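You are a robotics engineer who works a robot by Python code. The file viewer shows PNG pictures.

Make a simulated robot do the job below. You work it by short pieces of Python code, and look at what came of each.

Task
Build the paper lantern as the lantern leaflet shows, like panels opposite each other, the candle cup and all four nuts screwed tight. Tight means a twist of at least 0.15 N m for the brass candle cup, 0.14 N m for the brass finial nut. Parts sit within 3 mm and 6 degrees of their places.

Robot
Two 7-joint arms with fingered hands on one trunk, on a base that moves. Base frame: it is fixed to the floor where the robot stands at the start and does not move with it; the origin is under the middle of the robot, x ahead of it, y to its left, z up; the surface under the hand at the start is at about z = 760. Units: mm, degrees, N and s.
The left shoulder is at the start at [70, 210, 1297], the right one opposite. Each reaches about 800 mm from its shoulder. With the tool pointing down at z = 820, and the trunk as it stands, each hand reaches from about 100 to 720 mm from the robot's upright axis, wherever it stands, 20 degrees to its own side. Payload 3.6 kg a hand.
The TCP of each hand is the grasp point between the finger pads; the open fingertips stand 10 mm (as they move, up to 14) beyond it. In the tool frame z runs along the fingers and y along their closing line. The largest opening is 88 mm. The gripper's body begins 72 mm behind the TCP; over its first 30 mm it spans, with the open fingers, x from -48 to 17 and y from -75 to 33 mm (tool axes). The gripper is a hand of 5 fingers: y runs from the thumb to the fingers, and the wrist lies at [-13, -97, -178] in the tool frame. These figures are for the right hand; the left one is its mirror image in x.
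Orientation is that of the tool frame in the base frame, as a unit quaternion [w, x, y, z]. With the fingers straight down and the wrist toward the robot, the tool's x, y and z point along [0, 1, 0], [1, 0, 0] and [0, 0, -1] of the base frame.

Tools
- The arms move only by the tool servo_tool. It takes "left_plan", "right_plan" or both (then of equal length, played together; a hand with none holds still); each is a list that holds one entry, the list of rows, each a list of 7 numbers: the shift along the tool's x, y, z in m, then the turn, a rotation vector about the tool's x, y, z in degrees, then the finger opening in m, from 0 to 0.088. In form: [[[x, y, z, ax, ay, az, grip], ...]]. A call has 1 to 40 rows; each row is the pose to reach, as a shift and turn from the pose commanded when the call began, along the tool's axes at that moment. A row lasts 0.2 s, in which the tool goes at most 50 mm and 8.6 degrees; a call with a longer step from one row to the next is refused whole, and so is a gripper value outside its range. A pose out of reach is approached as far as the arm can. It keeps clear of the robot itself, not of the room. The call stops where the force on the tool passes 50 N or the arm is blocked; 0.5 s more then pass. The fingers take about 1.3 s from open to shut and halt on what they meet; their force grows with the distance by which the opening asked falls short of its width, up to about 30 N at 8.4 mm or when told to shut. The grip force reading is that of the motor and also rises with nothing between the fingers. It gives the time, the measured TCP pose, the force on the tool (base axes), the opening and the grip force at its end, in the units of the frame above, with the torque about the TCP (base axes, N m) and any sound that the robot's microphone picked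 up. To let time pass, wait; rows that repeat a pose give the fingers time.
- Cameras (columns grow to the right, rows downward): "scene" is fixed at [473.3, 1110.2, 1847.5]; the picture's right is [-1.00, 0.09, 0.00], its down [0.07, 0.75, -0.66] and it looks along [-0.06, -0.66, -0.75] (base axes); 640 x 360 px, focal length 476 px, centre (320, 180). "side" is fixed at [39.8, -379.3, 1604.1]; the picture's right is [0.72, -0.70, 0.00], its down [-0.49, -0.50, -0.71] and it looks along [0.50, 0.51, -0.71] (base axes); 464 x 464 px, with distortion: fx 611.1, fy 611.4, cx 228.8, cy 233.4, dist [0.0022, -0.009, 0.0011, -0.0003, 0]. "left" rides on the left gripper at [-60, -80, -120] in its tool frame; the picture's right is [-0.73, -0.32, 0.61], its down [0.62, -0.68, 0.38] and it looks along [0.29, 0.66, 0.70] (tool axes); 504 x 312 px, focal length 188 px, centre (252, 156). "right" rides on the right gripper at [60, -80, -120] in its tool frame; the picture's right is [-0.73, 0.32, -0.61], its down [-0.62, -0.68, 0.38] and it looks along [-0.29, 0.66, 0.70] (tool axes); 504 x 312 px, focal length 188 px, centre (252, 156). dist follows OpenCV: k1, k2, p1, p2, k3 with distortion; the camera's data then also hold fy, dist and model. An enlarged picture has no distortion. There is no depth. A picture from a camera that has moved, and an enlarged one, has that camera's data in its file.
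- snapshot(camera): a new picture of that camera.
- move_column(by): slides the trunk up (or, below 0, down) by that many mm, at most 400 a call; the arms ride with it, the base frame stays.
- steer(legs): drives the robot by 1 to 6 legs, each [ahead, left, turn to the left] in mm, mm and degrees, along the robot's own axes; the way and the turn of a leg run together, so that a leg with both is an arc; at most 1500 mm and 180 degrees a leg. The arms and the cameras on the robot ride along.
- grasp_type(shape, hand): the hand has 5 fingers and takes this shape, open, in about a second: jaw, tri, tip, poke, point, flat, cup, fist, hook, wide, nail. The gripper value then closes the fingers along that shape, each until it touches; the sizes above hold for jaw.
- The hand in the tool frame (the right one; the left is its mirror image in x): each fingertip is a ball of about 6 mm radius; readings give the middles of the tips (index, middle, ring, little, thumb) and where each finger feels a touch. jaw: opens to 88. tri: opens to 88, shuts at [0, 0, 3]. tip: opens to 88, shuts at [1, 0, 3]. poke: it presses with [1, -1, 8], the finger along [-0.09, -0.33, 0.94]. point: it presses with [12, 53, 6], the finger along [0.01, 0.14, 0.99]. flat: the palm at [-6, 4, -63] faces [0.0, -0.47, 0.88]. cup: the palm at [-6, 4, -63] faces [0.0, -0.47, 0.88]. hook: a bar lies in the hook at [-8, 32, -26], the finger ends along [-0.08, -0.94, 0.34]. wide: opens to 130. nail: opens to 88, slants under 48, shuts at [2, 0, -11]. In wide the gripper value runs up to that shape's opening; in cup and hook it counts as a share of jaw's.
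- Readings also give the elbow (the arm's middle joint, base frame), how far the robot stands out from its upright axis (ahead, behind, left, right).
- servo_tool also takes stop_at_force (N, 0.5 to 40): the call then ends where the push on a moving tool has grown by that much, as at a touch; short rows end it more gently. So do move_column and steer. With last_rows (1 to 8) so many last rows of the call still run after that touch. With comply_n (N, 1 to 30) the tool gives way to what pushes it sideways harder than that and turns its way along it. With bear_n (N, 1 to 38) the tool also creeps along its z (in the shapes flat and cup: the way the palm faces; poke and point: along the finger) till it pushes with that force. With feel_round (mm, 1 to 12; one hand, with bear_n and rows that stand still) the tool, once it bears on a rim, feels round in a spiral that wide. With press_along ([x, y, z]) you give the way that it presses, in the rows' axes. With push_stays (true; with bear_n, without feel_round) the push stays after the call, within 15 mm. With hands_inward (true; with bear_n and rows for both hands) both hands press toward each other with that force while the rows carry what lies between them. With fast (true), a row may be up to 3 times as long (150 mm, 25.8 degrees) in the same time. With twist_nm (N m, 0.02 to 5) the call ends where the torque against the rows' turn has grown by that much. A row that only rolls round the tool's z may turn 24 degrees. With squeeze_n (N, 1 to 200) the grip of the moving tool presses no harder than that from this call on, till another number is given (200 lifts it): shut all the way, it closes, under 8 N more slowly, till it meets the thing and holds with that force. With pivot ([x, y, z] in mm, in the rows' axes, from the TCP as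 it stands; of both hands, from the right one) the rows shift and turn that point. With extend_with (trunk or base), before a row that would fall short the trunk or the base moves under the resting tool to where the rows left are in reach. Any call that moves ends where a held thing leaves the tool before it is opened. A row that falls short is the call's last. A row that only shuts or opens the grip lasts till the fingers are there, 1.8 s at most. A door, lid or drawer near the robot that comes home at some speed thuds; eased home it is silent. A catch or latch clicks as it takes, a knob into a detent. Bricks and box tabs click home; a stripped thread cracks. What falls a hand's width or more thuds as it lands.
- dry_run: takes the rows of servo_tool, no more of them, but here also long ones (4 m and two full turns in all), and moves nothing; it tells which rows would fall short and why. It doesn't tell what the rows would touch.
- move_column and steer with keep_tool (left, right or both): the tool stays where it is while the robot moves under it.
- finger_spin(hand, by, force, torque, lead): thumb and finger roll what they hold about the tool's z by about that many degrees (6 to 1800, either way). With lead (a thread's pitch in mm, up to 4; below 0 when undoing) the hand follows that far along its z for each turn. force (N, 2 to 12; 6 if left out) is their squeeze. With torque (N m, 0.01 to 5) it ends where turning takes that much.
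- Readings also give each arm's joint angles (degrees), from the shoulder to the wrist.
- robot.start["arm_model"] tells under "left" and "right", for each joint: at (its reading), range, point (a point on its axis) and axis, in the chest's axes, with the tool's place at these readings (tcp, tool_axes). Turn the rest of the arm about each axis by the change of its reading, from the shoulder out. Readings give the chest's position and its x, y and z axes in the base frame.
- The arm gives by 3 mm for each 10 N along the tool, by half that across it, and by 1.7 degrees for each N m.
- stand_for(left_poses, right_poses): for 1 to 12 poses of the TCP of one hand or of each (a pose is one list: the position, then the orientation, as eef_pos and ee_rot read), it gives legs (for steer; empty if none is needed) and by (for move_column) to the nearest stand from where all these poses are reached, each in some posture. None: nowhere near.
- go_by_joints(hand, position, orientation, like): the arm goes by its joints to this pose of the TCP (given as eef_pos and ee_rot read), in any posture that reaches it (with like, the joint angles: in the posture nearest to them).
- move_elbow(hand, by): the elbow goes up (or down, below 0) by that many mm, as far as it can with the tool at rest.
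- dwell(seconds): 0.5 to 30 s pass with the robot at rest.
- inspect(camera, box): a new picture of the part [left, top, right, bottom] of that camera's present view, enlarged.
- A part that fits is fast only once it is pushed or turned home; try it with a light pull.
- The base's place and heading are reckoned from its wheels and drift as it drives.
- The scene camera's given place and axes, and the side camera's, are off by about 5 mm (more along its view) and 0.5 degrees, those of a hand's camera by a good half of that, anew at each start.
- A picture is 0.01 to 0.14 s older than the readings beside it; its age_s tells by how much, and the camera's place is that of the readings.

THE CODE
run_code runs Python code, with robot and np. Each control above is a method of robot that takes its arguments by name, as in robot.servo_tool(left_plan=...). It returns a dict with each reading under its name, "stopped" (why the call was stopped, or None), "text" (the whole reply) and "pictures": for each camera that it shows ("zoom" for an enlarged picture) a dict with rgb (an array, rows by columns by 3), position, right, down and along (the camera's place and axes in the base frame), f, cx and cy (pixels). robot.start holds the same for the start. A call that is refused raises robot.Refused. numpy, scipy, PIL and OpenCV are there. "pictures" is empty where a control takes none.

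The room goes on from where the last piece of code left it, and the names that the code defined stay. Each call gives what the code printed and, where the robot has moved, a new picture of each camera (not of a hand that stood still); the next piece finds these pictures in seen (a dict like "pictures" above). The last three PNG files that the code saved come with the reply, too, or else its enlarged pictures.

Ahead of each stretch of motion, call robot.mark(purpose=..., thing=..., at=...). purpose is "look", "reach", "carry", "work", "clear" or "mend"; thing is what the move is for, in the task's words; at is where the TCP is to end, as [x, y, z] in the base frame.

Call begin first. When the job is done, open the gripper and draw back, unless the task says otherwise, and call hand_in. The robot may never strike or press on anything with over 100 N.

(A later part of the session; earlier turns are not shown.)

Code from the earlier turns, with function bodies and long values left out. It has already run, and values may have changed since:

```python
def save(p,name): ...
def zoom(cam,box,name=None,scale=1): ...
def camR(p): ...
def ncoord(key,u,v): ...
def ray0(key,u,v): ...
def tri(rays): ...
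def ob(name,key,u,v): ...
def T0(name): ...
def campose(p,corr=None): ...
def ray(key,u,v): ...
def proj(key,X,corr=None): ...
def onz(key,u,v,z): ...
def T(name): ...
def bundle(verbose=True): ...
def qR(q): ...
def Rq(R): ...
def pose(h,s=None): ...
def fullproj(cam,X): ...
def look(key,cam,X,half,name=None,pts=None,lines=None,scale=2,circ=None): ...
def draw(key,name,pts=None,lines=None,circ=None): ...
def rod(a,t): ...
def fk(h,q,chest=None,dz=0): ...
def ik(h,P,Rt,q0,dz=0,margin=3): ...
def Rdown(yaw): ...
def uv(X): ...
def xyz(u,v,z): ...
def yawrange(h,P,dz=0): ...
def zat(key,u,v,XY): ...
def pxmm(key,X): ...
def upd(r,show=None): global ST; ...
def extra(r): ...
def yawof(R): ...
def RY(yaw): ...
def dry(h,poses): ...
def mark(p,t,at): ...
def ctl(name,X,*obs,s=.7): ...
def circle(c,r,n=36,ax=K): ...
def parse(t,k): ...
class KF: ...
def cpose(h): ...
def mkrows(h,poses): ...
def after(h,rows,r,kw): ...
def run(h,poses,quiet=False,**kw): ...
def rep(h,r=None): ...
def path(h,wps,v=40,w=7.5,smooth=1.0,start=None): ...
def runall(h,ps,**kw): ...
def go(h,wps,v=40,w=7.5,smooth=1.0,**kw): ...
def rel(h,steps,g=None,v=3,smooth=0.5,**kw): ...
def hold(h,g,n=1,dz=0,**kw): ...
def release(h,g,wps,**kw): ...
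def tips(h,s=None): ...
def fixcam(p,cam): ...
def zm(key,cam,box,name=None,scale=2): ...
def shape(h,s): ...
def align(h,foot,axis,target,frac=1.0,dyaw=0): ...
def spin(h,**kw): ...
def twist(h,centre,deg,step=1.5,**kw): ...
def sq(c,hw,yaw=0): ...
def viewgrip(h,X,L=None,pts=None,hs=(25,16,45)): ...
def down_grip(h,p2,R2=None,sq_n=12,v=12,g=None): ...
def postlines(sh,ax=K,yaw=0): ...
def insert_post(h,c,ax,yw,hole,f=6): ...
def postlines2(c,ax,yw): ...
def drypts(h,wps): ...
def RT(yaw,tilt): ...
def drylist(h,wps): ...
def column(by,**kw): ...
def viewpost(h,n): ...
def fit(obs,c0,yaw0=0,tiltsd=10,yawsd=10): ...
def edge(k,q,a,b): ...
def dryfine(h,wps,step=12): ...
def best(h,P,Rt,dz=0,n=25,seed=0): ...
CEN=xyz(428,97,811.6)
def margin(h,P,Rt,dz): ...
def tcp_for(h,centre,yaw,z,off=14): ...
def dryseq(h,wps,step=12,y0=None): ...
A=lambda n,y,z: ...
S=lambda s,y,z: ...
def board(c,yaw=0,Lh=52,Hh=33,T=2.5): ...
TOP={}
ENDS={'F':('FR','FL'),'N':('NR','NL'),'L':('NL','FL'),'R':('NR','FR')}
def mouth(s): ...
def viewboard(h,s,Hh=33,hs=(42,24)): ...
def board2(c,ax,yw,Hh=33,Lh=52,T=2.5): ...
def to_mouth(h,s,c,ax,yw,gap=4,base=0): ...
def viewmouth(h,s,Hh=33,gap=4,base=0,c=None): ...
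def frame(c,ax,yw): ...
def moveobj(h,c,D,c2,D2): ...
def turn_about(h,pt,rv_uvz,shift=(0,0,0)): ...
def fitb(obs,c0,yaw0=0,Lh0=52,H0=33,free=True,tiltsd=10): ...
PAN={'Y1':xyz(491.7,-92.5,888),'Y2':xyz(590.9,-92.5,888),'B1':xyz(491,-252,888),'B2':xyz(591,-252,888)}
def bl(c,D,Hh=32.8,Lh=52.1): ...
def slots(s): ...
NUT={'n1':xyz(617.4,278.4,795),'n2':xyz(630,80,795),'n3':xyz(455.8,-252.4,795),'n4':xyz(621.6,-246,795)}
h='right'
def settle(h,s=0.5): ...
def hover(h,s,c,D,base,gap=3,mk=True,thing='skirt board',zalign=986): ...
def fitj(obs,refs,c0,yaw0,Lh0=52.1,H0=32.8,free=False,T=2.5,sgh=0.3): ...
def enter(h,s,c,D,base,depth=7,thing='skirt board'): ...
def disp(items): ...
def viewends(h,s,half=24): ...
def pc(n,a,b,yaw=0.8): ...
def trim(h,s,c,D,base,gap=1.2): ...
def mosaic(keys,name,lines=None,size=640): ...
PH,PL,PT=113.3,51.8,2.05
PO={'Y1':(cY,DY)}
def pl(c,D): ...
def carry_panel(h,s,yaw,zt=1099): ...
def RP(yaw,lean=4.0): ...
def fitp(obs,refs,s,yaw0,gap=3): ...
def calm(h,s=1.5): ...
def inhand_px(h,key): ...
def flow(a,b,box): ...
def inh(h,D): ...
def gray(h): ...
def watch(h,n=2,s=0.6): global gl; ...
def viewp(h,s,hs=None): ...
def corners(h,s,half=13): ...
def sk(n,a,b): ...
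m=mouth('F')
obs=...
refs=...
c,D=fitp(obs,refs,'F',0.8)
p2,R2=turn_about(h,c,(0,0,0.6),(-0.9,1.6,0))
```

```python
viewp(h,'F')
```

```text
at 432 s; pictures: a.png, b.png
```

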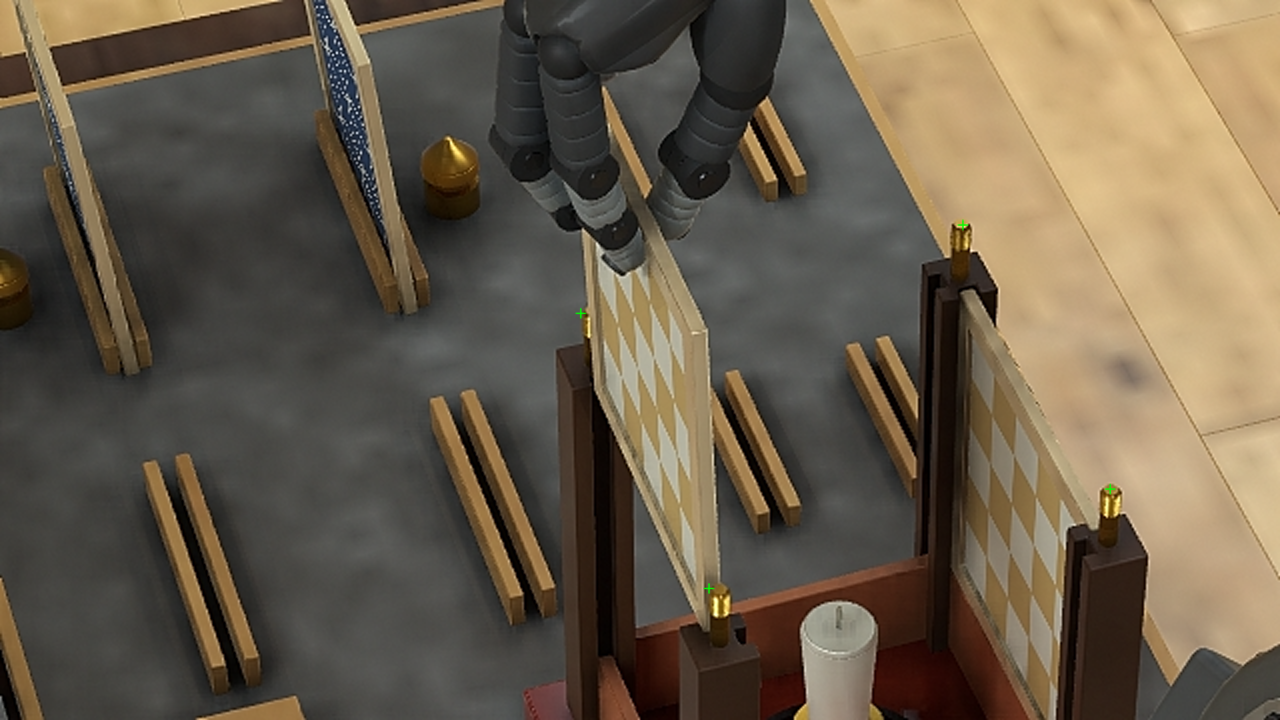

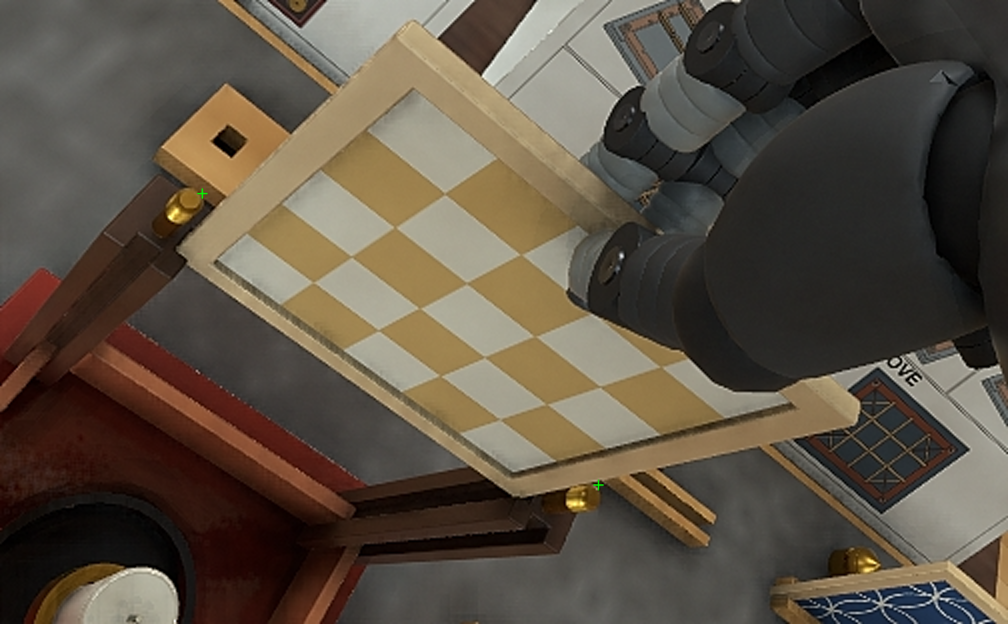

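```python
obs=[('g2',(690,332),(1,1,1)),('g2',(708,329),(-1,1,1)),('k3',(543,190),(1,-1,0),(1,1,0)),('k3',(775,700),(1,-1,0),(1,1,0)),('k3',(744,40),(1,1,1)),('k3',(779,34),(-1,1,1)),('k3',(523,50),(1,-1,0),(1,-1,1)),
('g3',(396,36),(-1,1,1)),('g3',(412,20),(1,1,1)),('g3',(856,425),(-1,-1,1)),('h2',(520,575),(-1,1,0),(-1,-1,0)),('h1',(0,185),(-1,-1,0),(-1,1,0)),('h1',(1008,190),(-1,-1,0),(-1,-1,1)),('h1',(300,347),(-1,-1,0),(-1,-1,1))]
c,D=fitp(obs,[],'F',0.8,gap=-4); inh(h,D)
print('top',uv(c+D[:,2]*PH))
```

```text
fit [483.13  98.76 957.02] lean [1.54 0.41] yaw 0.6 Lh,H [ 51.8 113.3] cam [ 0.58 -0.34  0.59  0.08  0.23  0.06] sd [0.28 2.41 2.   0.38 0.16 0.18 0.05 0.05] res [0.5 0.4 0.1 0.1 0.2 0.4 0.  0.2 0.1 0.  0.  0.  0.  0. ]
 ends [482.58 150.56 956.66] [483.67  46.96 957.37]
want ends [485.58 149.14] [487.07  45.56]
in hand [4.16 0.74 2.39]
top [ 486.17   99.58 1070.27]
at 432 s; pictures: none, as the robot has not moved
```

```python
top=c+D[:,2]*PH
p2,R2=turn_about(h,top,(0.3,-1.3,0.2),(0.2,-1.6,0))
mark('carry','checker panel',np.r_[p2[:2],955.5])
r=go(h,[(p2-[0,0,15],R2,0,4),(np.r_[p2[:2],985],None,0,5)],w=0.5,smooth=0.5,stop_at_force=4)
look('g2','scene',m[0]+[0,0,0],30,'a.png',pts=list(TOP.values()))
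look('g3',h,m[0]+[0,0,0],80,'b.png',pts=list(TOP.values()))
```

```text
right t=436.2 uvz=[487.68  98.63 985.7 ] cmd=[486.86  98.98 985.11] yaw=3.2 zax=[ 3.93 -0.72] w=0.0 gf=8.0 F=[-0.05  0.22 -0.1 ] M=[-0.046, -0.02, 0.01] q=[87.2, -0.9, -116.5, 95.2, 39.1, -65.7, 100.8] chz=1316.0
    right joints allow a turn about the tool's z of: [50.0, -60.0] | ['right_touch: [[8.1, 2.6, 4.2], [-7.7, 2.5, 3.9], -, -, [-0.7, -3.5, 3.7]]']
at 436 s; pictures: scene, right, side, a.png, b.png
```

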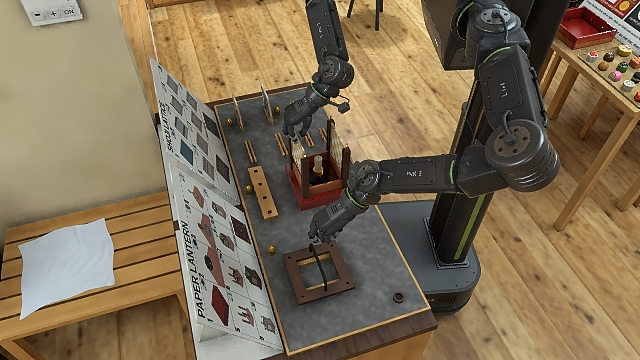

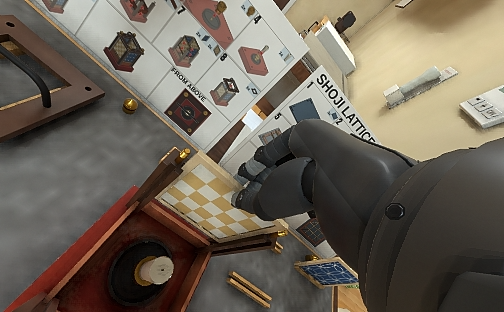

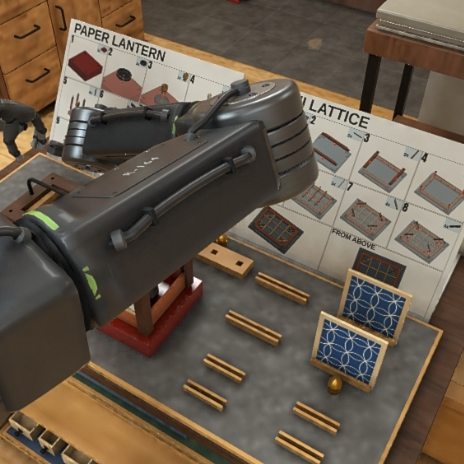

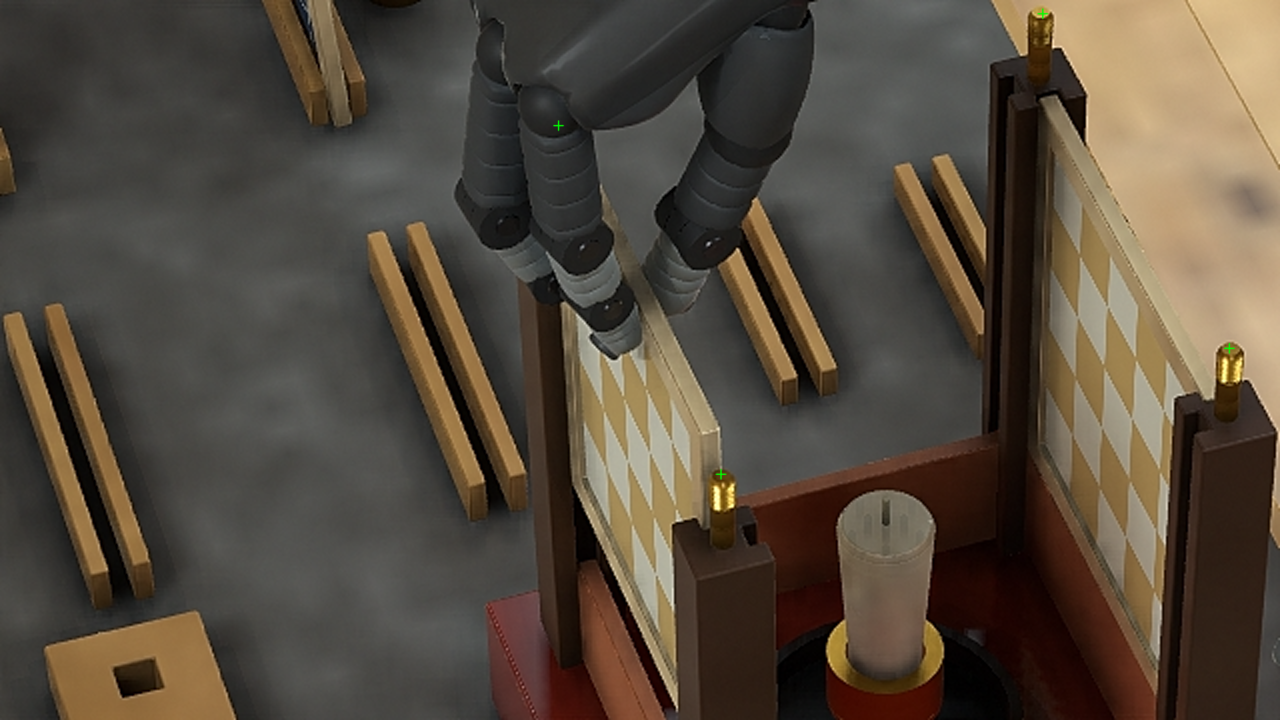

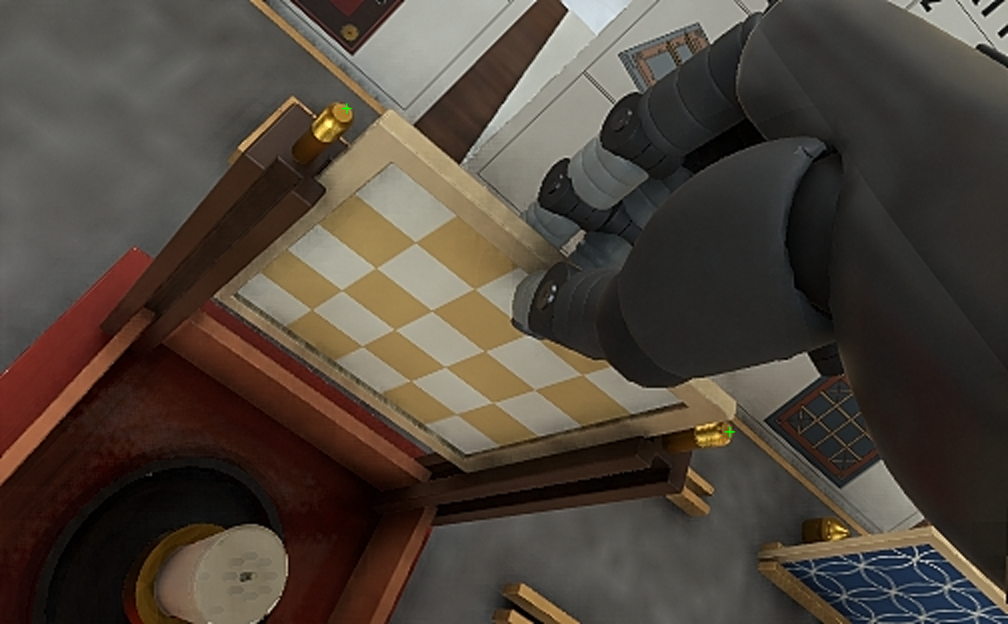

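```python
p,R=cpose(h)
r=go(h,[(np.r_[p[:2],961],None,0,5),(np.r_[p[:2],955.5],None,0,2.5)],smooth=0.5,stop_at_force=4)
look('g2','scene',m[0]+[0,0,-20],30,'a.png',pts=list(TOP.values()))
look('g3',h,m[0]+[0,0,-10],90,'b.png',pts=list(TOP.values()))
```

```text
right t=438.4 uvz=[486.48 100.06 955.5 ] cmd=[486.8   99.08 955.42] yaw=3.2 zax=[ 3.91 -0.72] w=0.0 gf=8.2 F=[ 0.56 -0.65  3.3 ] M=[-0.005, 0.022, -0.03] q=[82.1, -0.8, -116.0, 92.5, 34.9, -65.8, 99.7] chz=1313.1
    right joints allow a turn about the tool's z of: [50.0, -60.0] | ['right_touch: [[8.3, 2.6, 4.1], [-7.1, 2.0, 2.6], -, -, [-0.3, -3.5, 2.8]]']
at 438 s; pictures: scene, right, side, a.png, b.png
```

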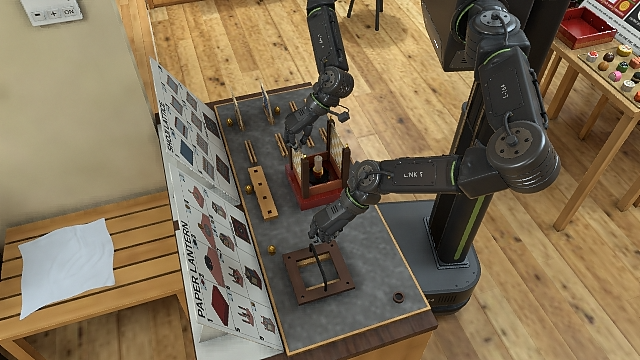

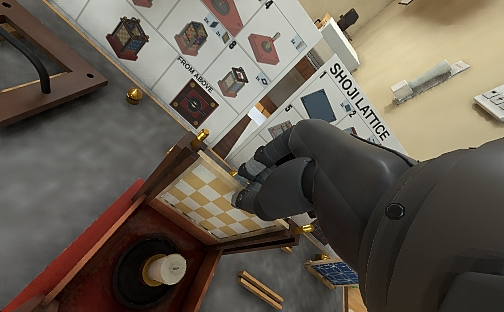

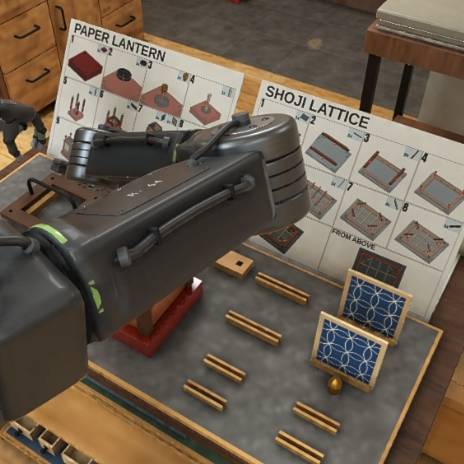

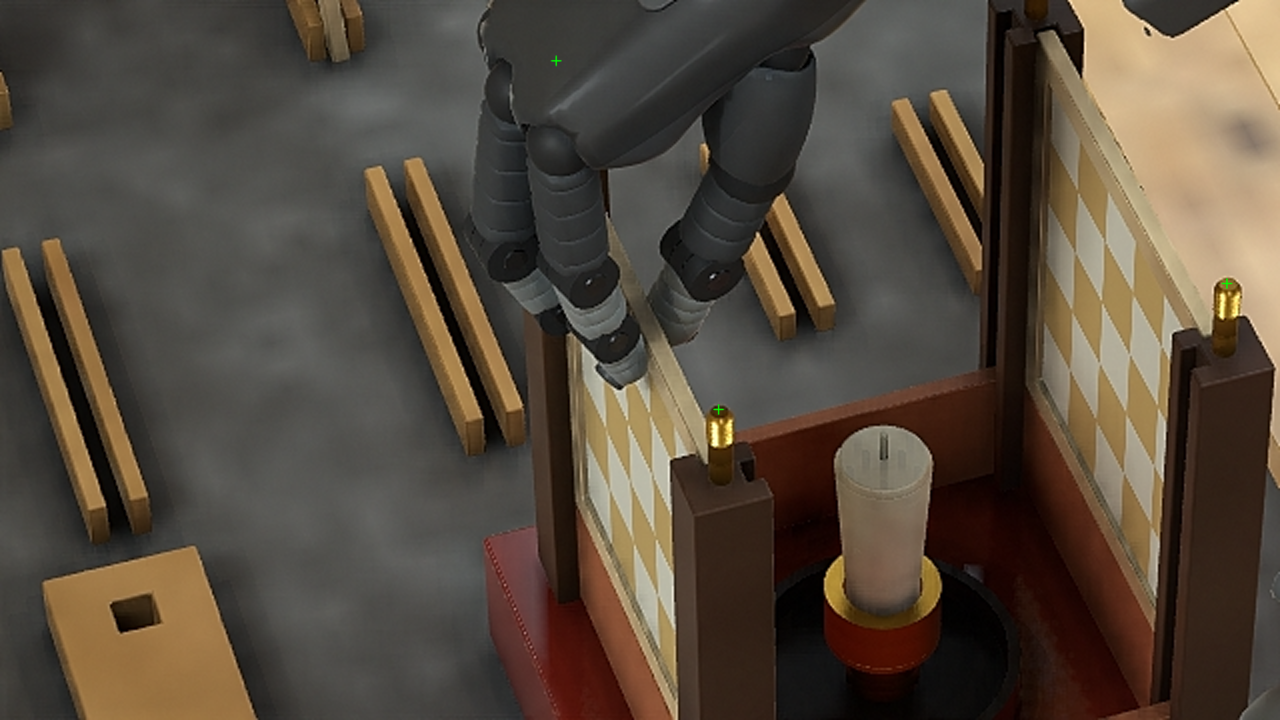

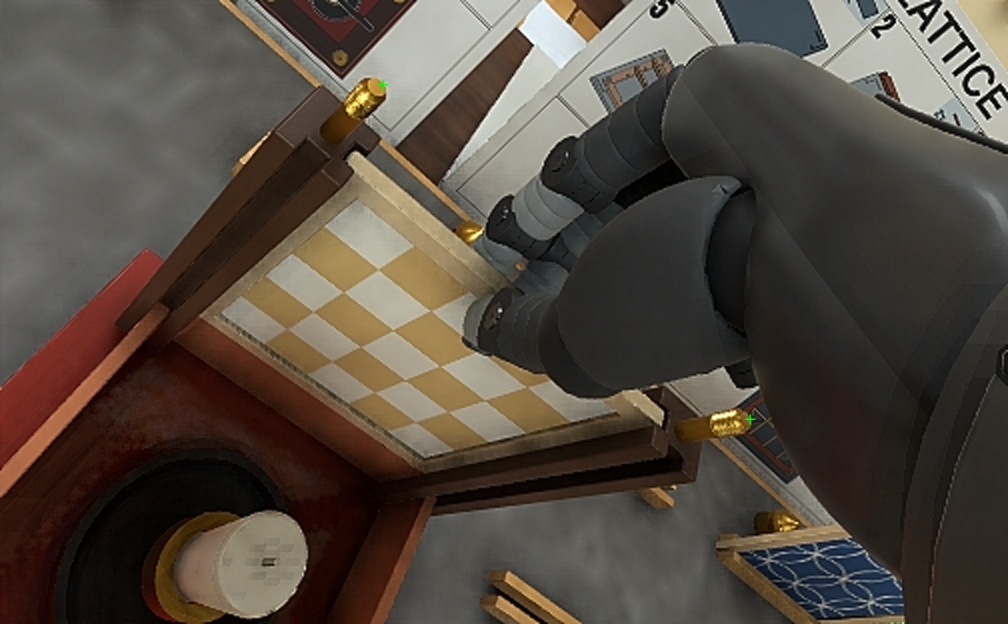

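```python
p,R=cpose(h)
Pg=PAN['B1']+xyz(1.0,0,-3)
mark('clear','checker panel',np.r_[p[:2],1003])
ps=release(h,16,[(np.r_[p[:2],975],None,16,10),(np.r_[p[:2],1005],None,16,20)],smooth=0.5)
r=run(h,ps)
mark('reach','blue panel',Pg)
r=go(h,[(xyz(488,-10,1008),RY(0),22),(Pg+xyz(0,30,65),RY(0),22),(Pg+[0,0,22],RY(0),22,18)])
viewgrip(h,PAN['B1'],L=pl(*PO['B1']))
```

```text
right t=441.2 uvz=[ 487.33   99.34 1004.2 ] cmd=[ 486.87   99.12 1004.88] yaw=3.2 zax=[ 3.88 -0.73] w=13.6 gf=0.1 F=[-0.19 -0.36 -0.7 ] M=[0.002, 0.051, 0.0] q=[87.7, 0.9, -112.3, 97.6, 40.4, -68.8, 97.7] chz=1310.2
    right joints allow a turn about the tool's z of: [50.0, -50.0] | []
right t=444.5 uvz=[ 495.45 -253.34  907.6 ] cmd=[ 495.71 -252.16  907.36] yaw=-0.0 zax=[ 0.04 -0.04] w=18.3 gf=0.1 F=[-0.2   0.46  0.2 ] M=[0.0, 0.0, 0.01] q=[82.7, 44.0, -123.7, 90.5, 34.5, -28.9, 75.3] chz=1316.9
    right joints allow a turn about the tool's z of: [120.0, -20.0] | []
at 445 s; pictures: scene, right, side, a.png, b.png, c.png
```

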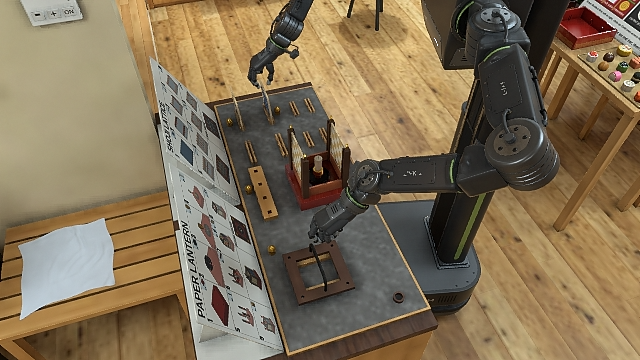

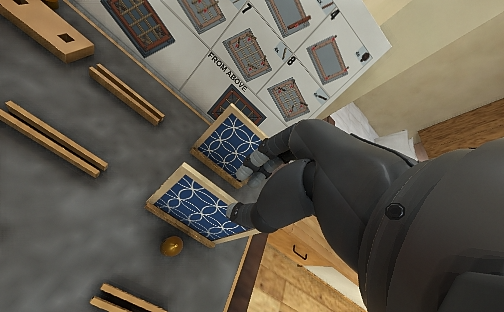

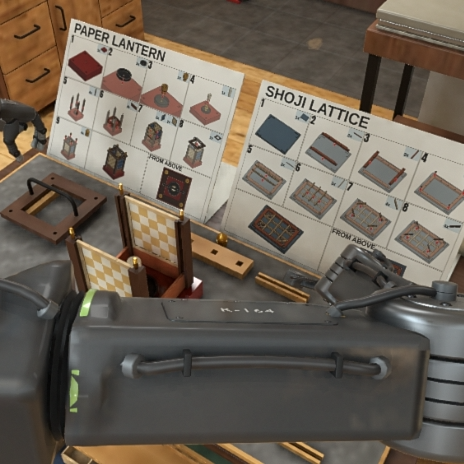

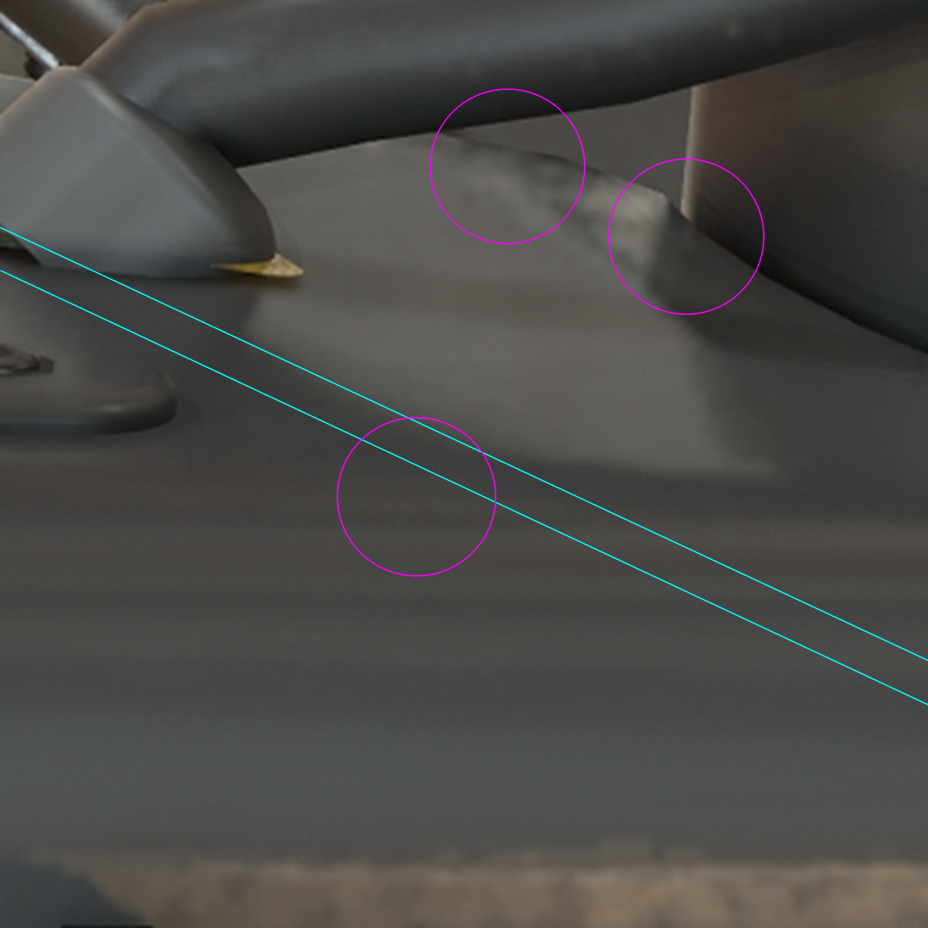

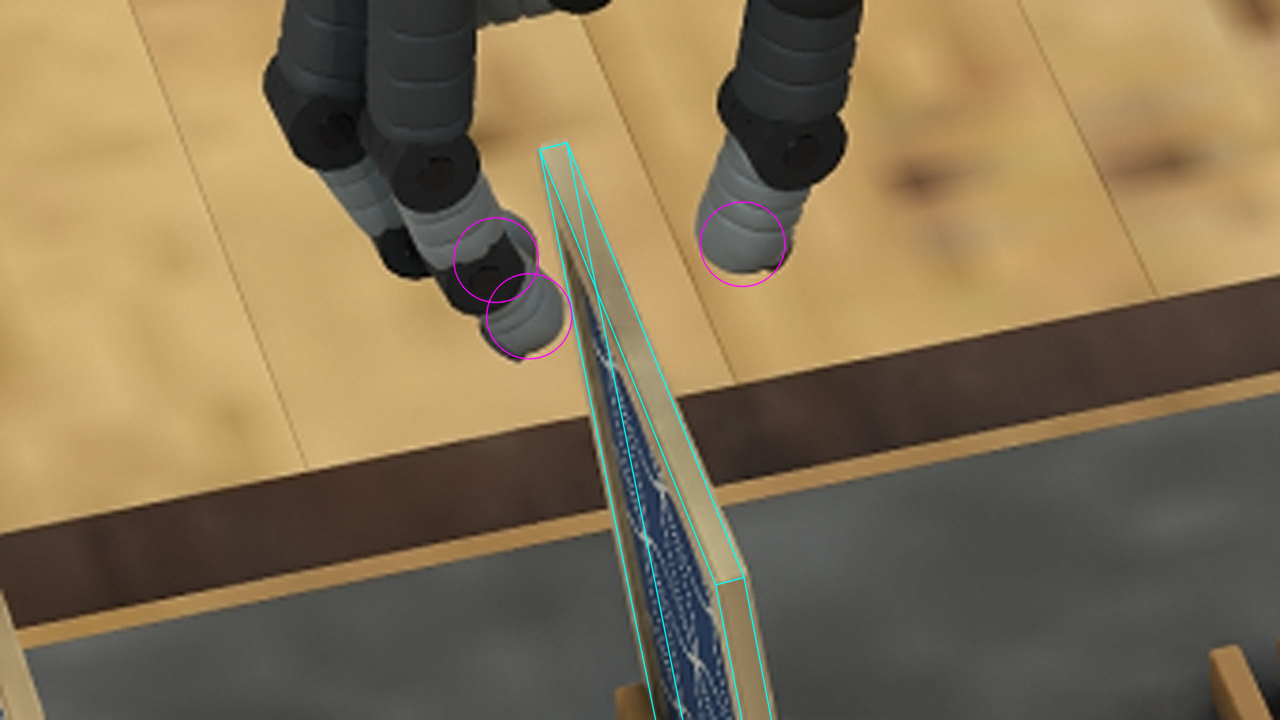

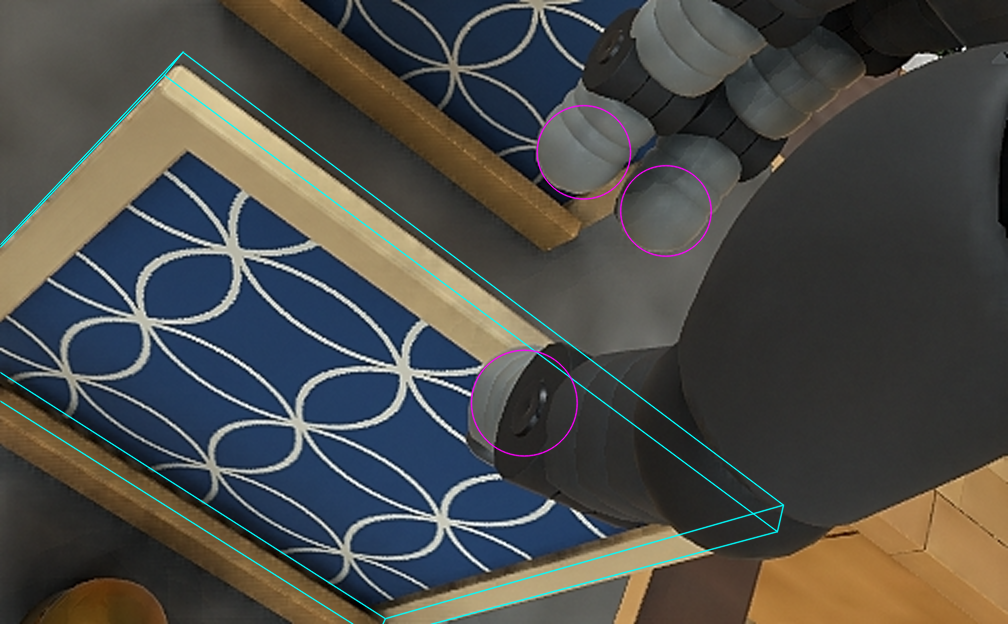

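```python
look('s1','side',np.r_[CEN[:2],940],52,'a.png',pts=list(TOP.values()))
look('s2','scene',np.r_[CEN[:2],945],28,'b.png',pts=list(TOP.values()))
print({k:uv(v) for k,v in NUT.items()})
look('s3','side',xyz(630,80,790),15,'c.png')
```

```text
{'n1': array([617.4, 278.4, 795. ]), 'n2': array([630.,  80., 795.]), 'n3': array([ 455.8, -252.4,  795. ]), 'n4': array([ 621.6, -246. ,  795. ])}
at 445 s; pictures: a.png, b.png, c.png
```

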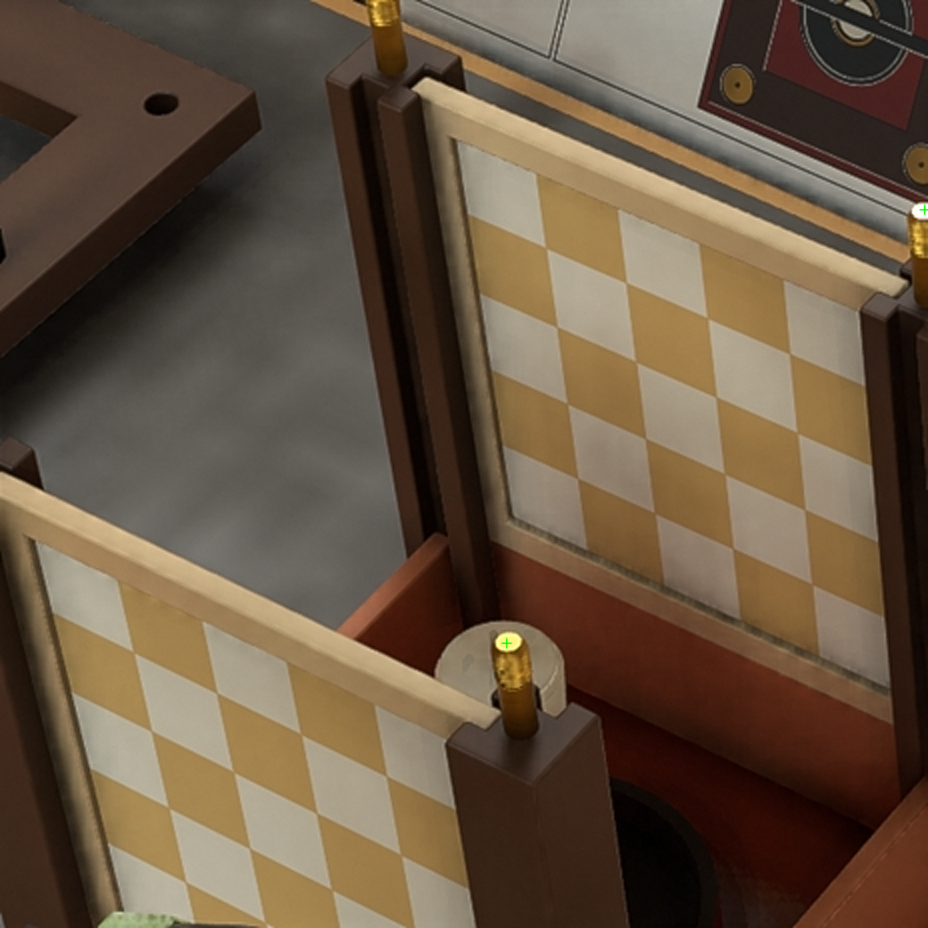

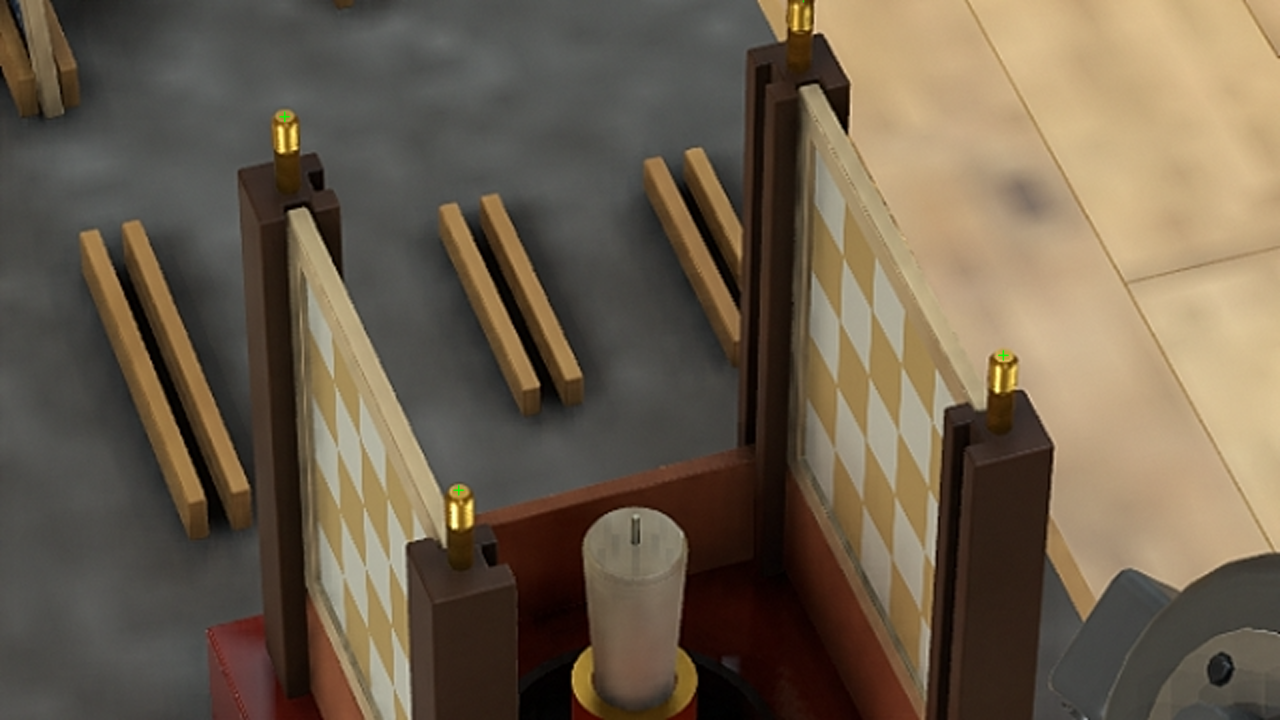

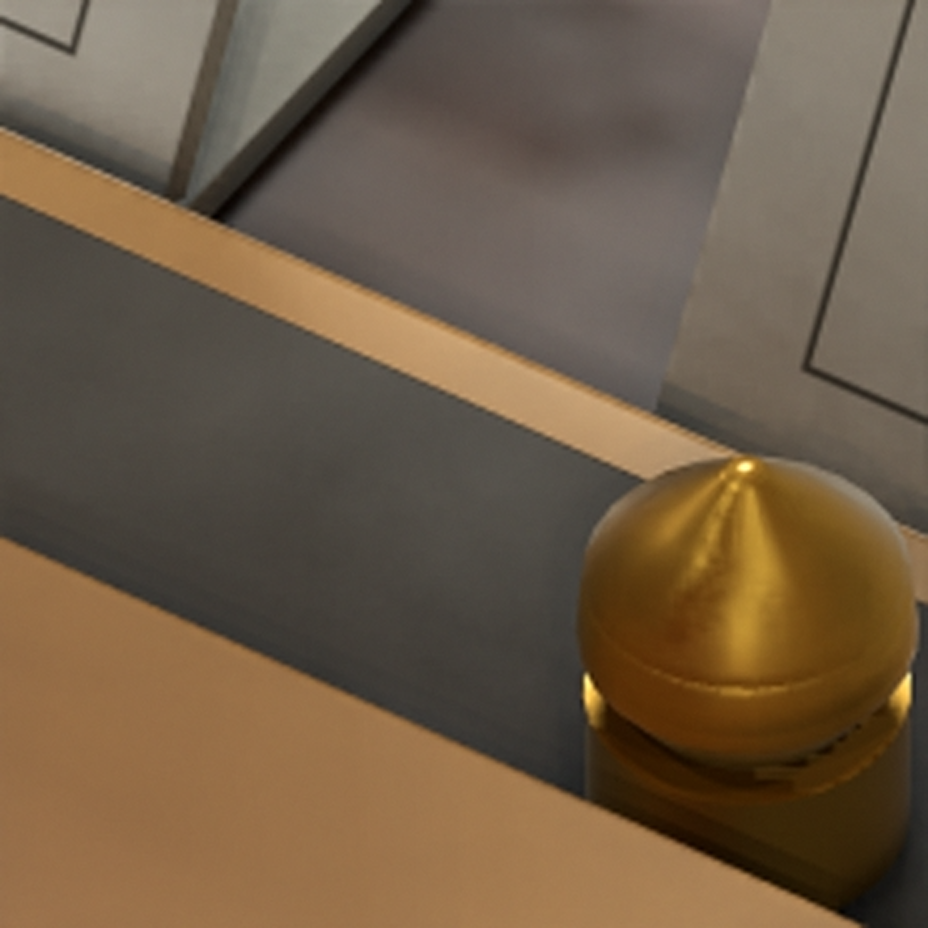

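```python
print('n2',uv(onz('s3',744,463,804.3)))
r=down_grip(h,Pg,RY(0),sq_n=8,v=10,g=18)
m=mouth('R'); print(uv(m[0]),m[1])
Ph=np.r_[m[0][:2],1098]
p,R=cpose(h)
wps=[(p+xyz(1,0,25),None,0,10),(p+xyz(-5,10,70),RP(8,2.5),0,20),(xyz(455,-130,1060),RP(55,2.5),0,30),(xyz(430,-10,1104),RP(88,2.5),0,25),(Ph,RP(90+m[1],2.5),0,12)]
ps=path(h,wps,w=6); dry(h,ps)
```

```text
n2 [627.12  57.84 804.3 ]
right t=446.9 uvz=[ 495.59 -251.93  885.2 ] cmd=[ 495.86 -251.51  885.06] yaw=-0.0 zax=[ 0.03 -0.01] w=0.0 gf=8.3 F=[-0.12  0.34 -1.1 ] M=[0.012, 0.007, -0.03] q=[80.7, 42.2, -124.6, 87.7, 31.2, -27.4, 78.9] chz=1312.8
    right joints allow a turn about the tool's z of: [130.0, -90.0] | ['right_touch: [[8.2, 0.9, 2.2], [-8.4, 0.4, 2.2], -, -, [0.3, -4.9, 3.7]]']
    tips [7.0, 5.4, 3.9] [-8.1, 6.1, 2.9] [0.2, -7.8, 3.5]
[429.3   38.7  960.95] 0.940814147602474
dry 25 : every row is in reach | right fingertips at the last pose, as now bent (base frame): [[398.0, 144.0, 1094.0], [414.0, 149.0, 1095.0], [430.0, 139.0, 1146.0], [439.0, 140.0, 1152.0], [409.0, 133.0, 1095.0]]
at 447 s; pictures: scene, right, side
```

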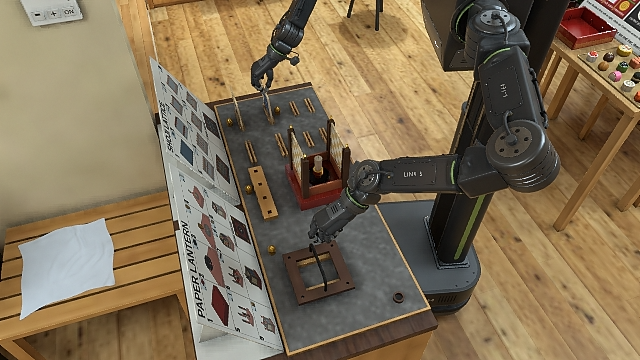

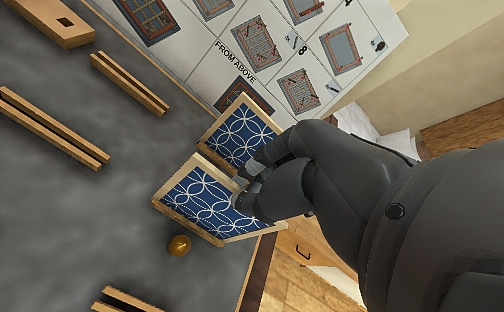

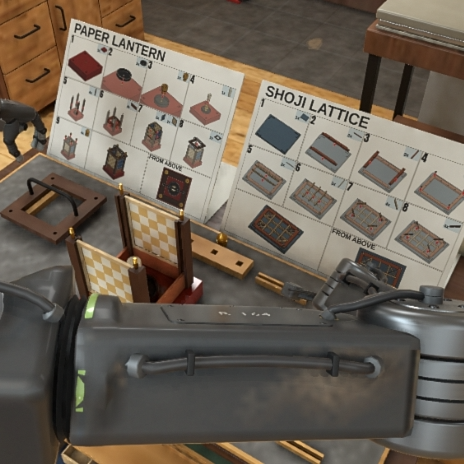

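```python
mark('carry','blue panel',Ph)
r=runall(h,ps)
viewp(h,'R')
look('g1','side',m[0]+[0,0,58],62,'c.png',pts=list(TOP.values()))
```

```text
right t=452.5 uvz=[ 429.66   37.79 1096.7 ] cmd=[ 429.57   38.34 1097.41] yaw=90.9 zax=[-0.15  2.51] w=0.4 gf=7.7 F=[-1.14 -0.03  0.6 ] M=[0.002, 0.01, -0.01] q=[94.8, 24.7, -103.9, 99.9, 119.1, -45.3, -43.8] chz=1315.7
    right joints allow a turn about the tool's z of: [20.0, -70.0] | ['right_touch: [[8.1, 0.9, 3.2], [-7.1, 2.1, 3.6], -, -, [0.3, -3.9, 2.5]]']
at 452 s; pictures: scene, right, side, a.png, b.png, c.png
```

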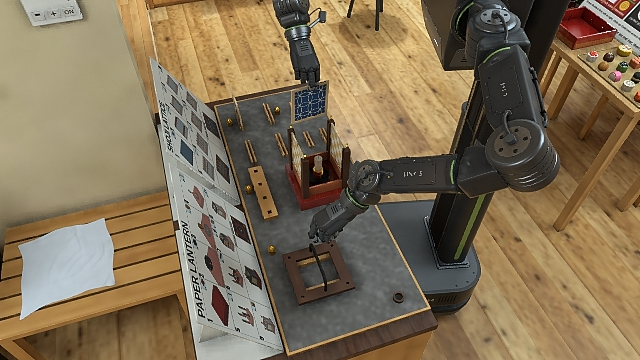

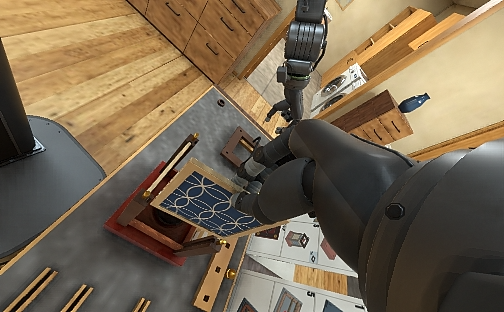

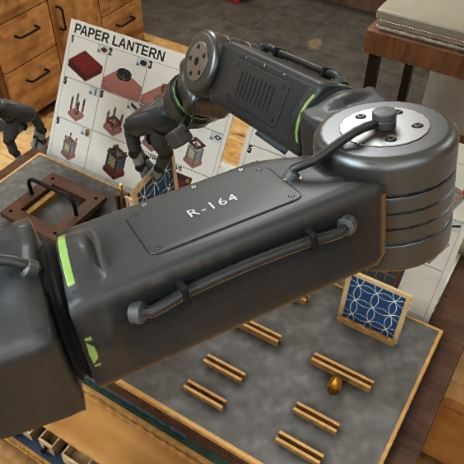

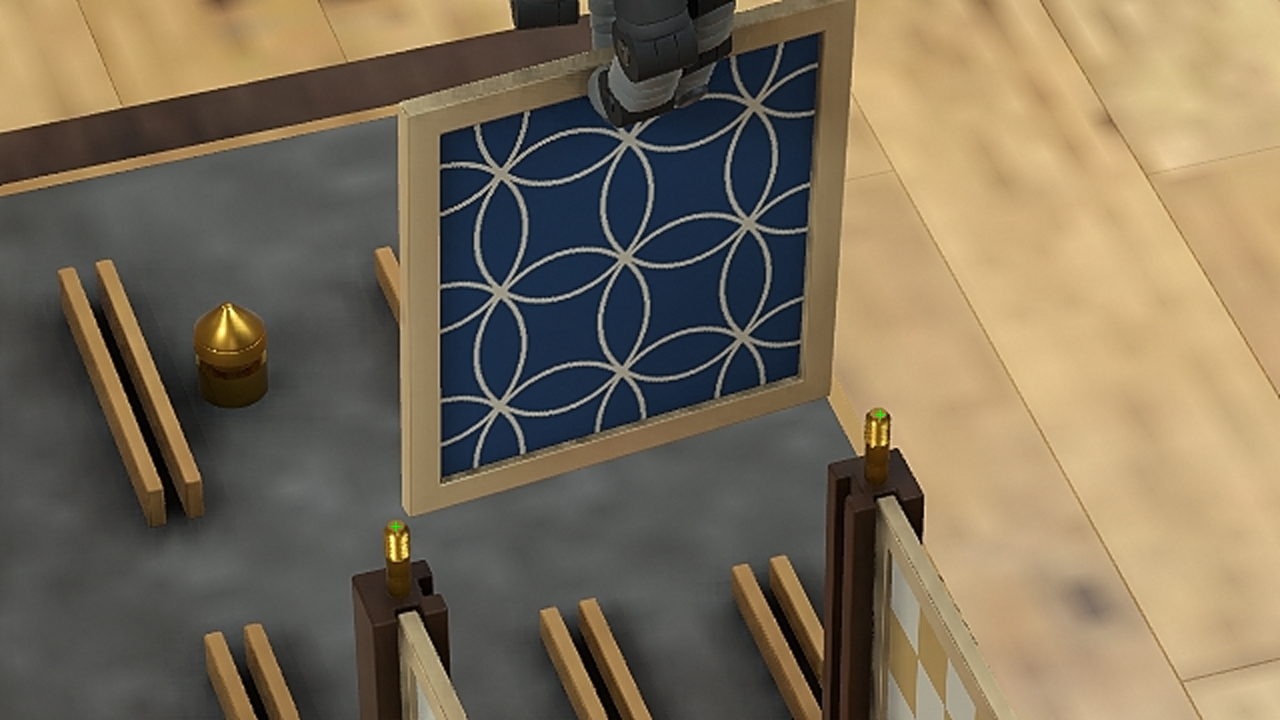

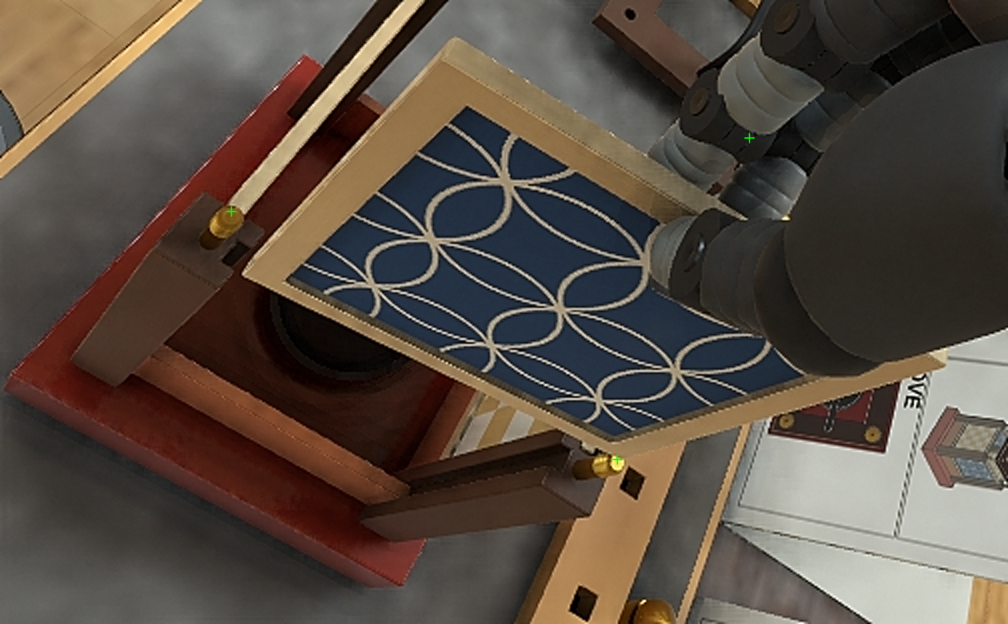

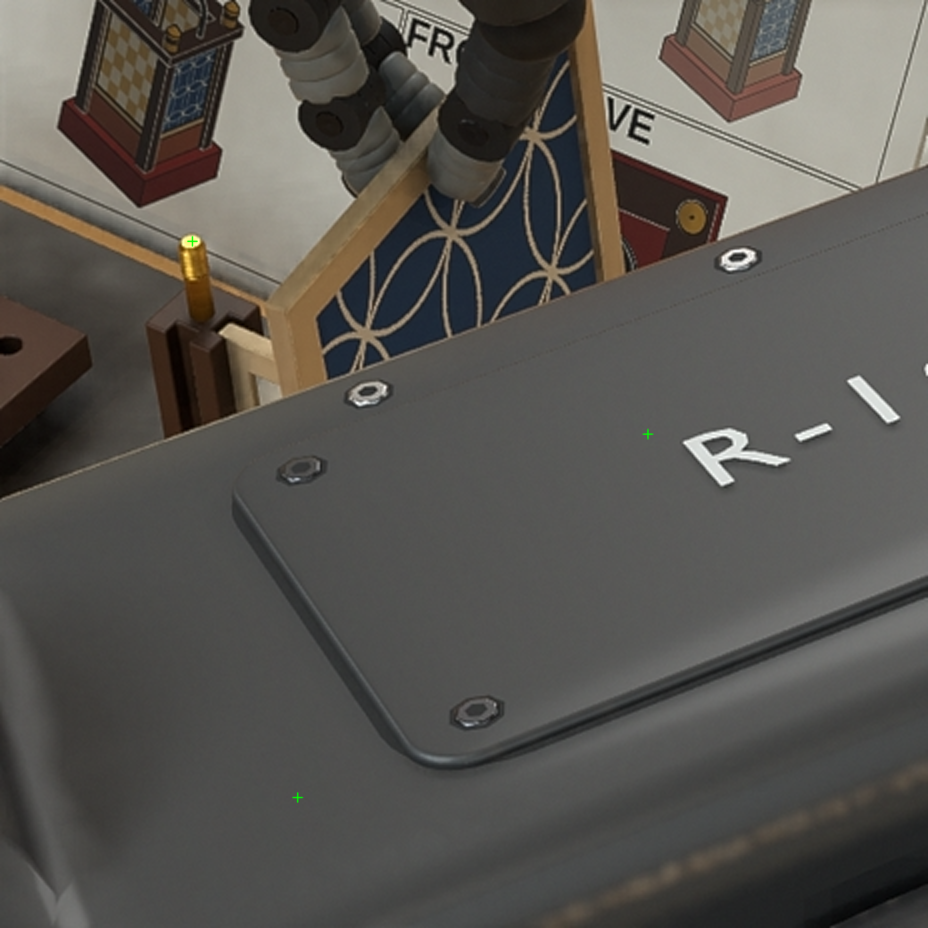

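```python
obs=[('g2',(411,517),(1,-1,0)),('g2',(830,398),(1,1,0)),('g2',(410,115),(1,-1,1)),('g2',(399,103),(-1,-1,1)),
('g3',(243,274),(-1,1,0)),('g3',(441,56),(-1,1,1)),('g3',(456,38),(1,1,1)),('g3',(946,365),(-1,-1,1)),('g3',(560,424),(-1,1,0),(-1,-1,0)),('g3',(700,437),(-1,-1,0),(-1,-1,1)),
('g1',(288,312),(-1,1,1)),('g1',(269,297),(1,1,1))]
refs=[('g3',(229,215),TOP['NR']),('g3',(616,463),TOP['FR'])]
c,D=fitp(obs,refs,'R',90,gap=27); inh(h,D)
```

```text
fit [433.55  35.94 985.47] lean [-1.27  1.33] yaw 96.6 Lh,H [ 51.79 113.31] cam [ 0.9  -0.54  1.34  0.01  0.18 -0.03] sd [0.17 0.2  0.17 0.13 0.09 0.15 0.05 0.05] res [0.1 0.6 0.6 0.1 0.4 0.4 0.2 0.1 0.4 0.6 0.5 1.1 0.2 0.2]
 ends [382.11  29.94 984.47] [484.98  41.94 986.47]
want ends [481.09  39.55] [377.51  37.85]
in hand [ 3.93 -1.17 -5.76]
at 452 s; pictures: none, as the robot has not moved
```

```python
r=hover(h,'R',c,D,90,gap=3,thing='blue panel',zalign=986)
def cornersR(h,s,half=13,hs=17):
    a,b=ENDS[s]; m=mouth(s)
    look('h1',h,TOP[a]+[0,0,-13],half,'b.png'); look('h2',h,TOP[b]+[0,0,-13],half,'c.png')
    look('k3','scene',m[0]+[0,0,12],hs,'a.png')
cornersR(h,'R')
```

```text
to [ 427.79   38.64 1075.97] 85.1289453468197 [-1.04  3.96]
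right t=454.3 uvz=[ 428.06   39.22 1075.8 ] cmd=[ 427.87   38.83 1075.89] yaw=85.2 zax=[-1.06  3.94] w=0.0 gf=7.9 F=[ 0.07 -0.53  0.8 ] M=[0.005, 0.019, 0.01] q=[93.1, 25.5, -106.0, 101.4, 115.7, -40.1, -38.1] chz=1315.7
    right joints allow a turn about the tool's z of: [20.0, -70.0] | ['right_touch: [[8.1, 0.9, 2.7], [-8.1, 0.8, 2.4], -, -, [0.5, -4.2, 2.8]]']
at 454 s; pictures: scene, right, side, b.png, c.png, a.png
```

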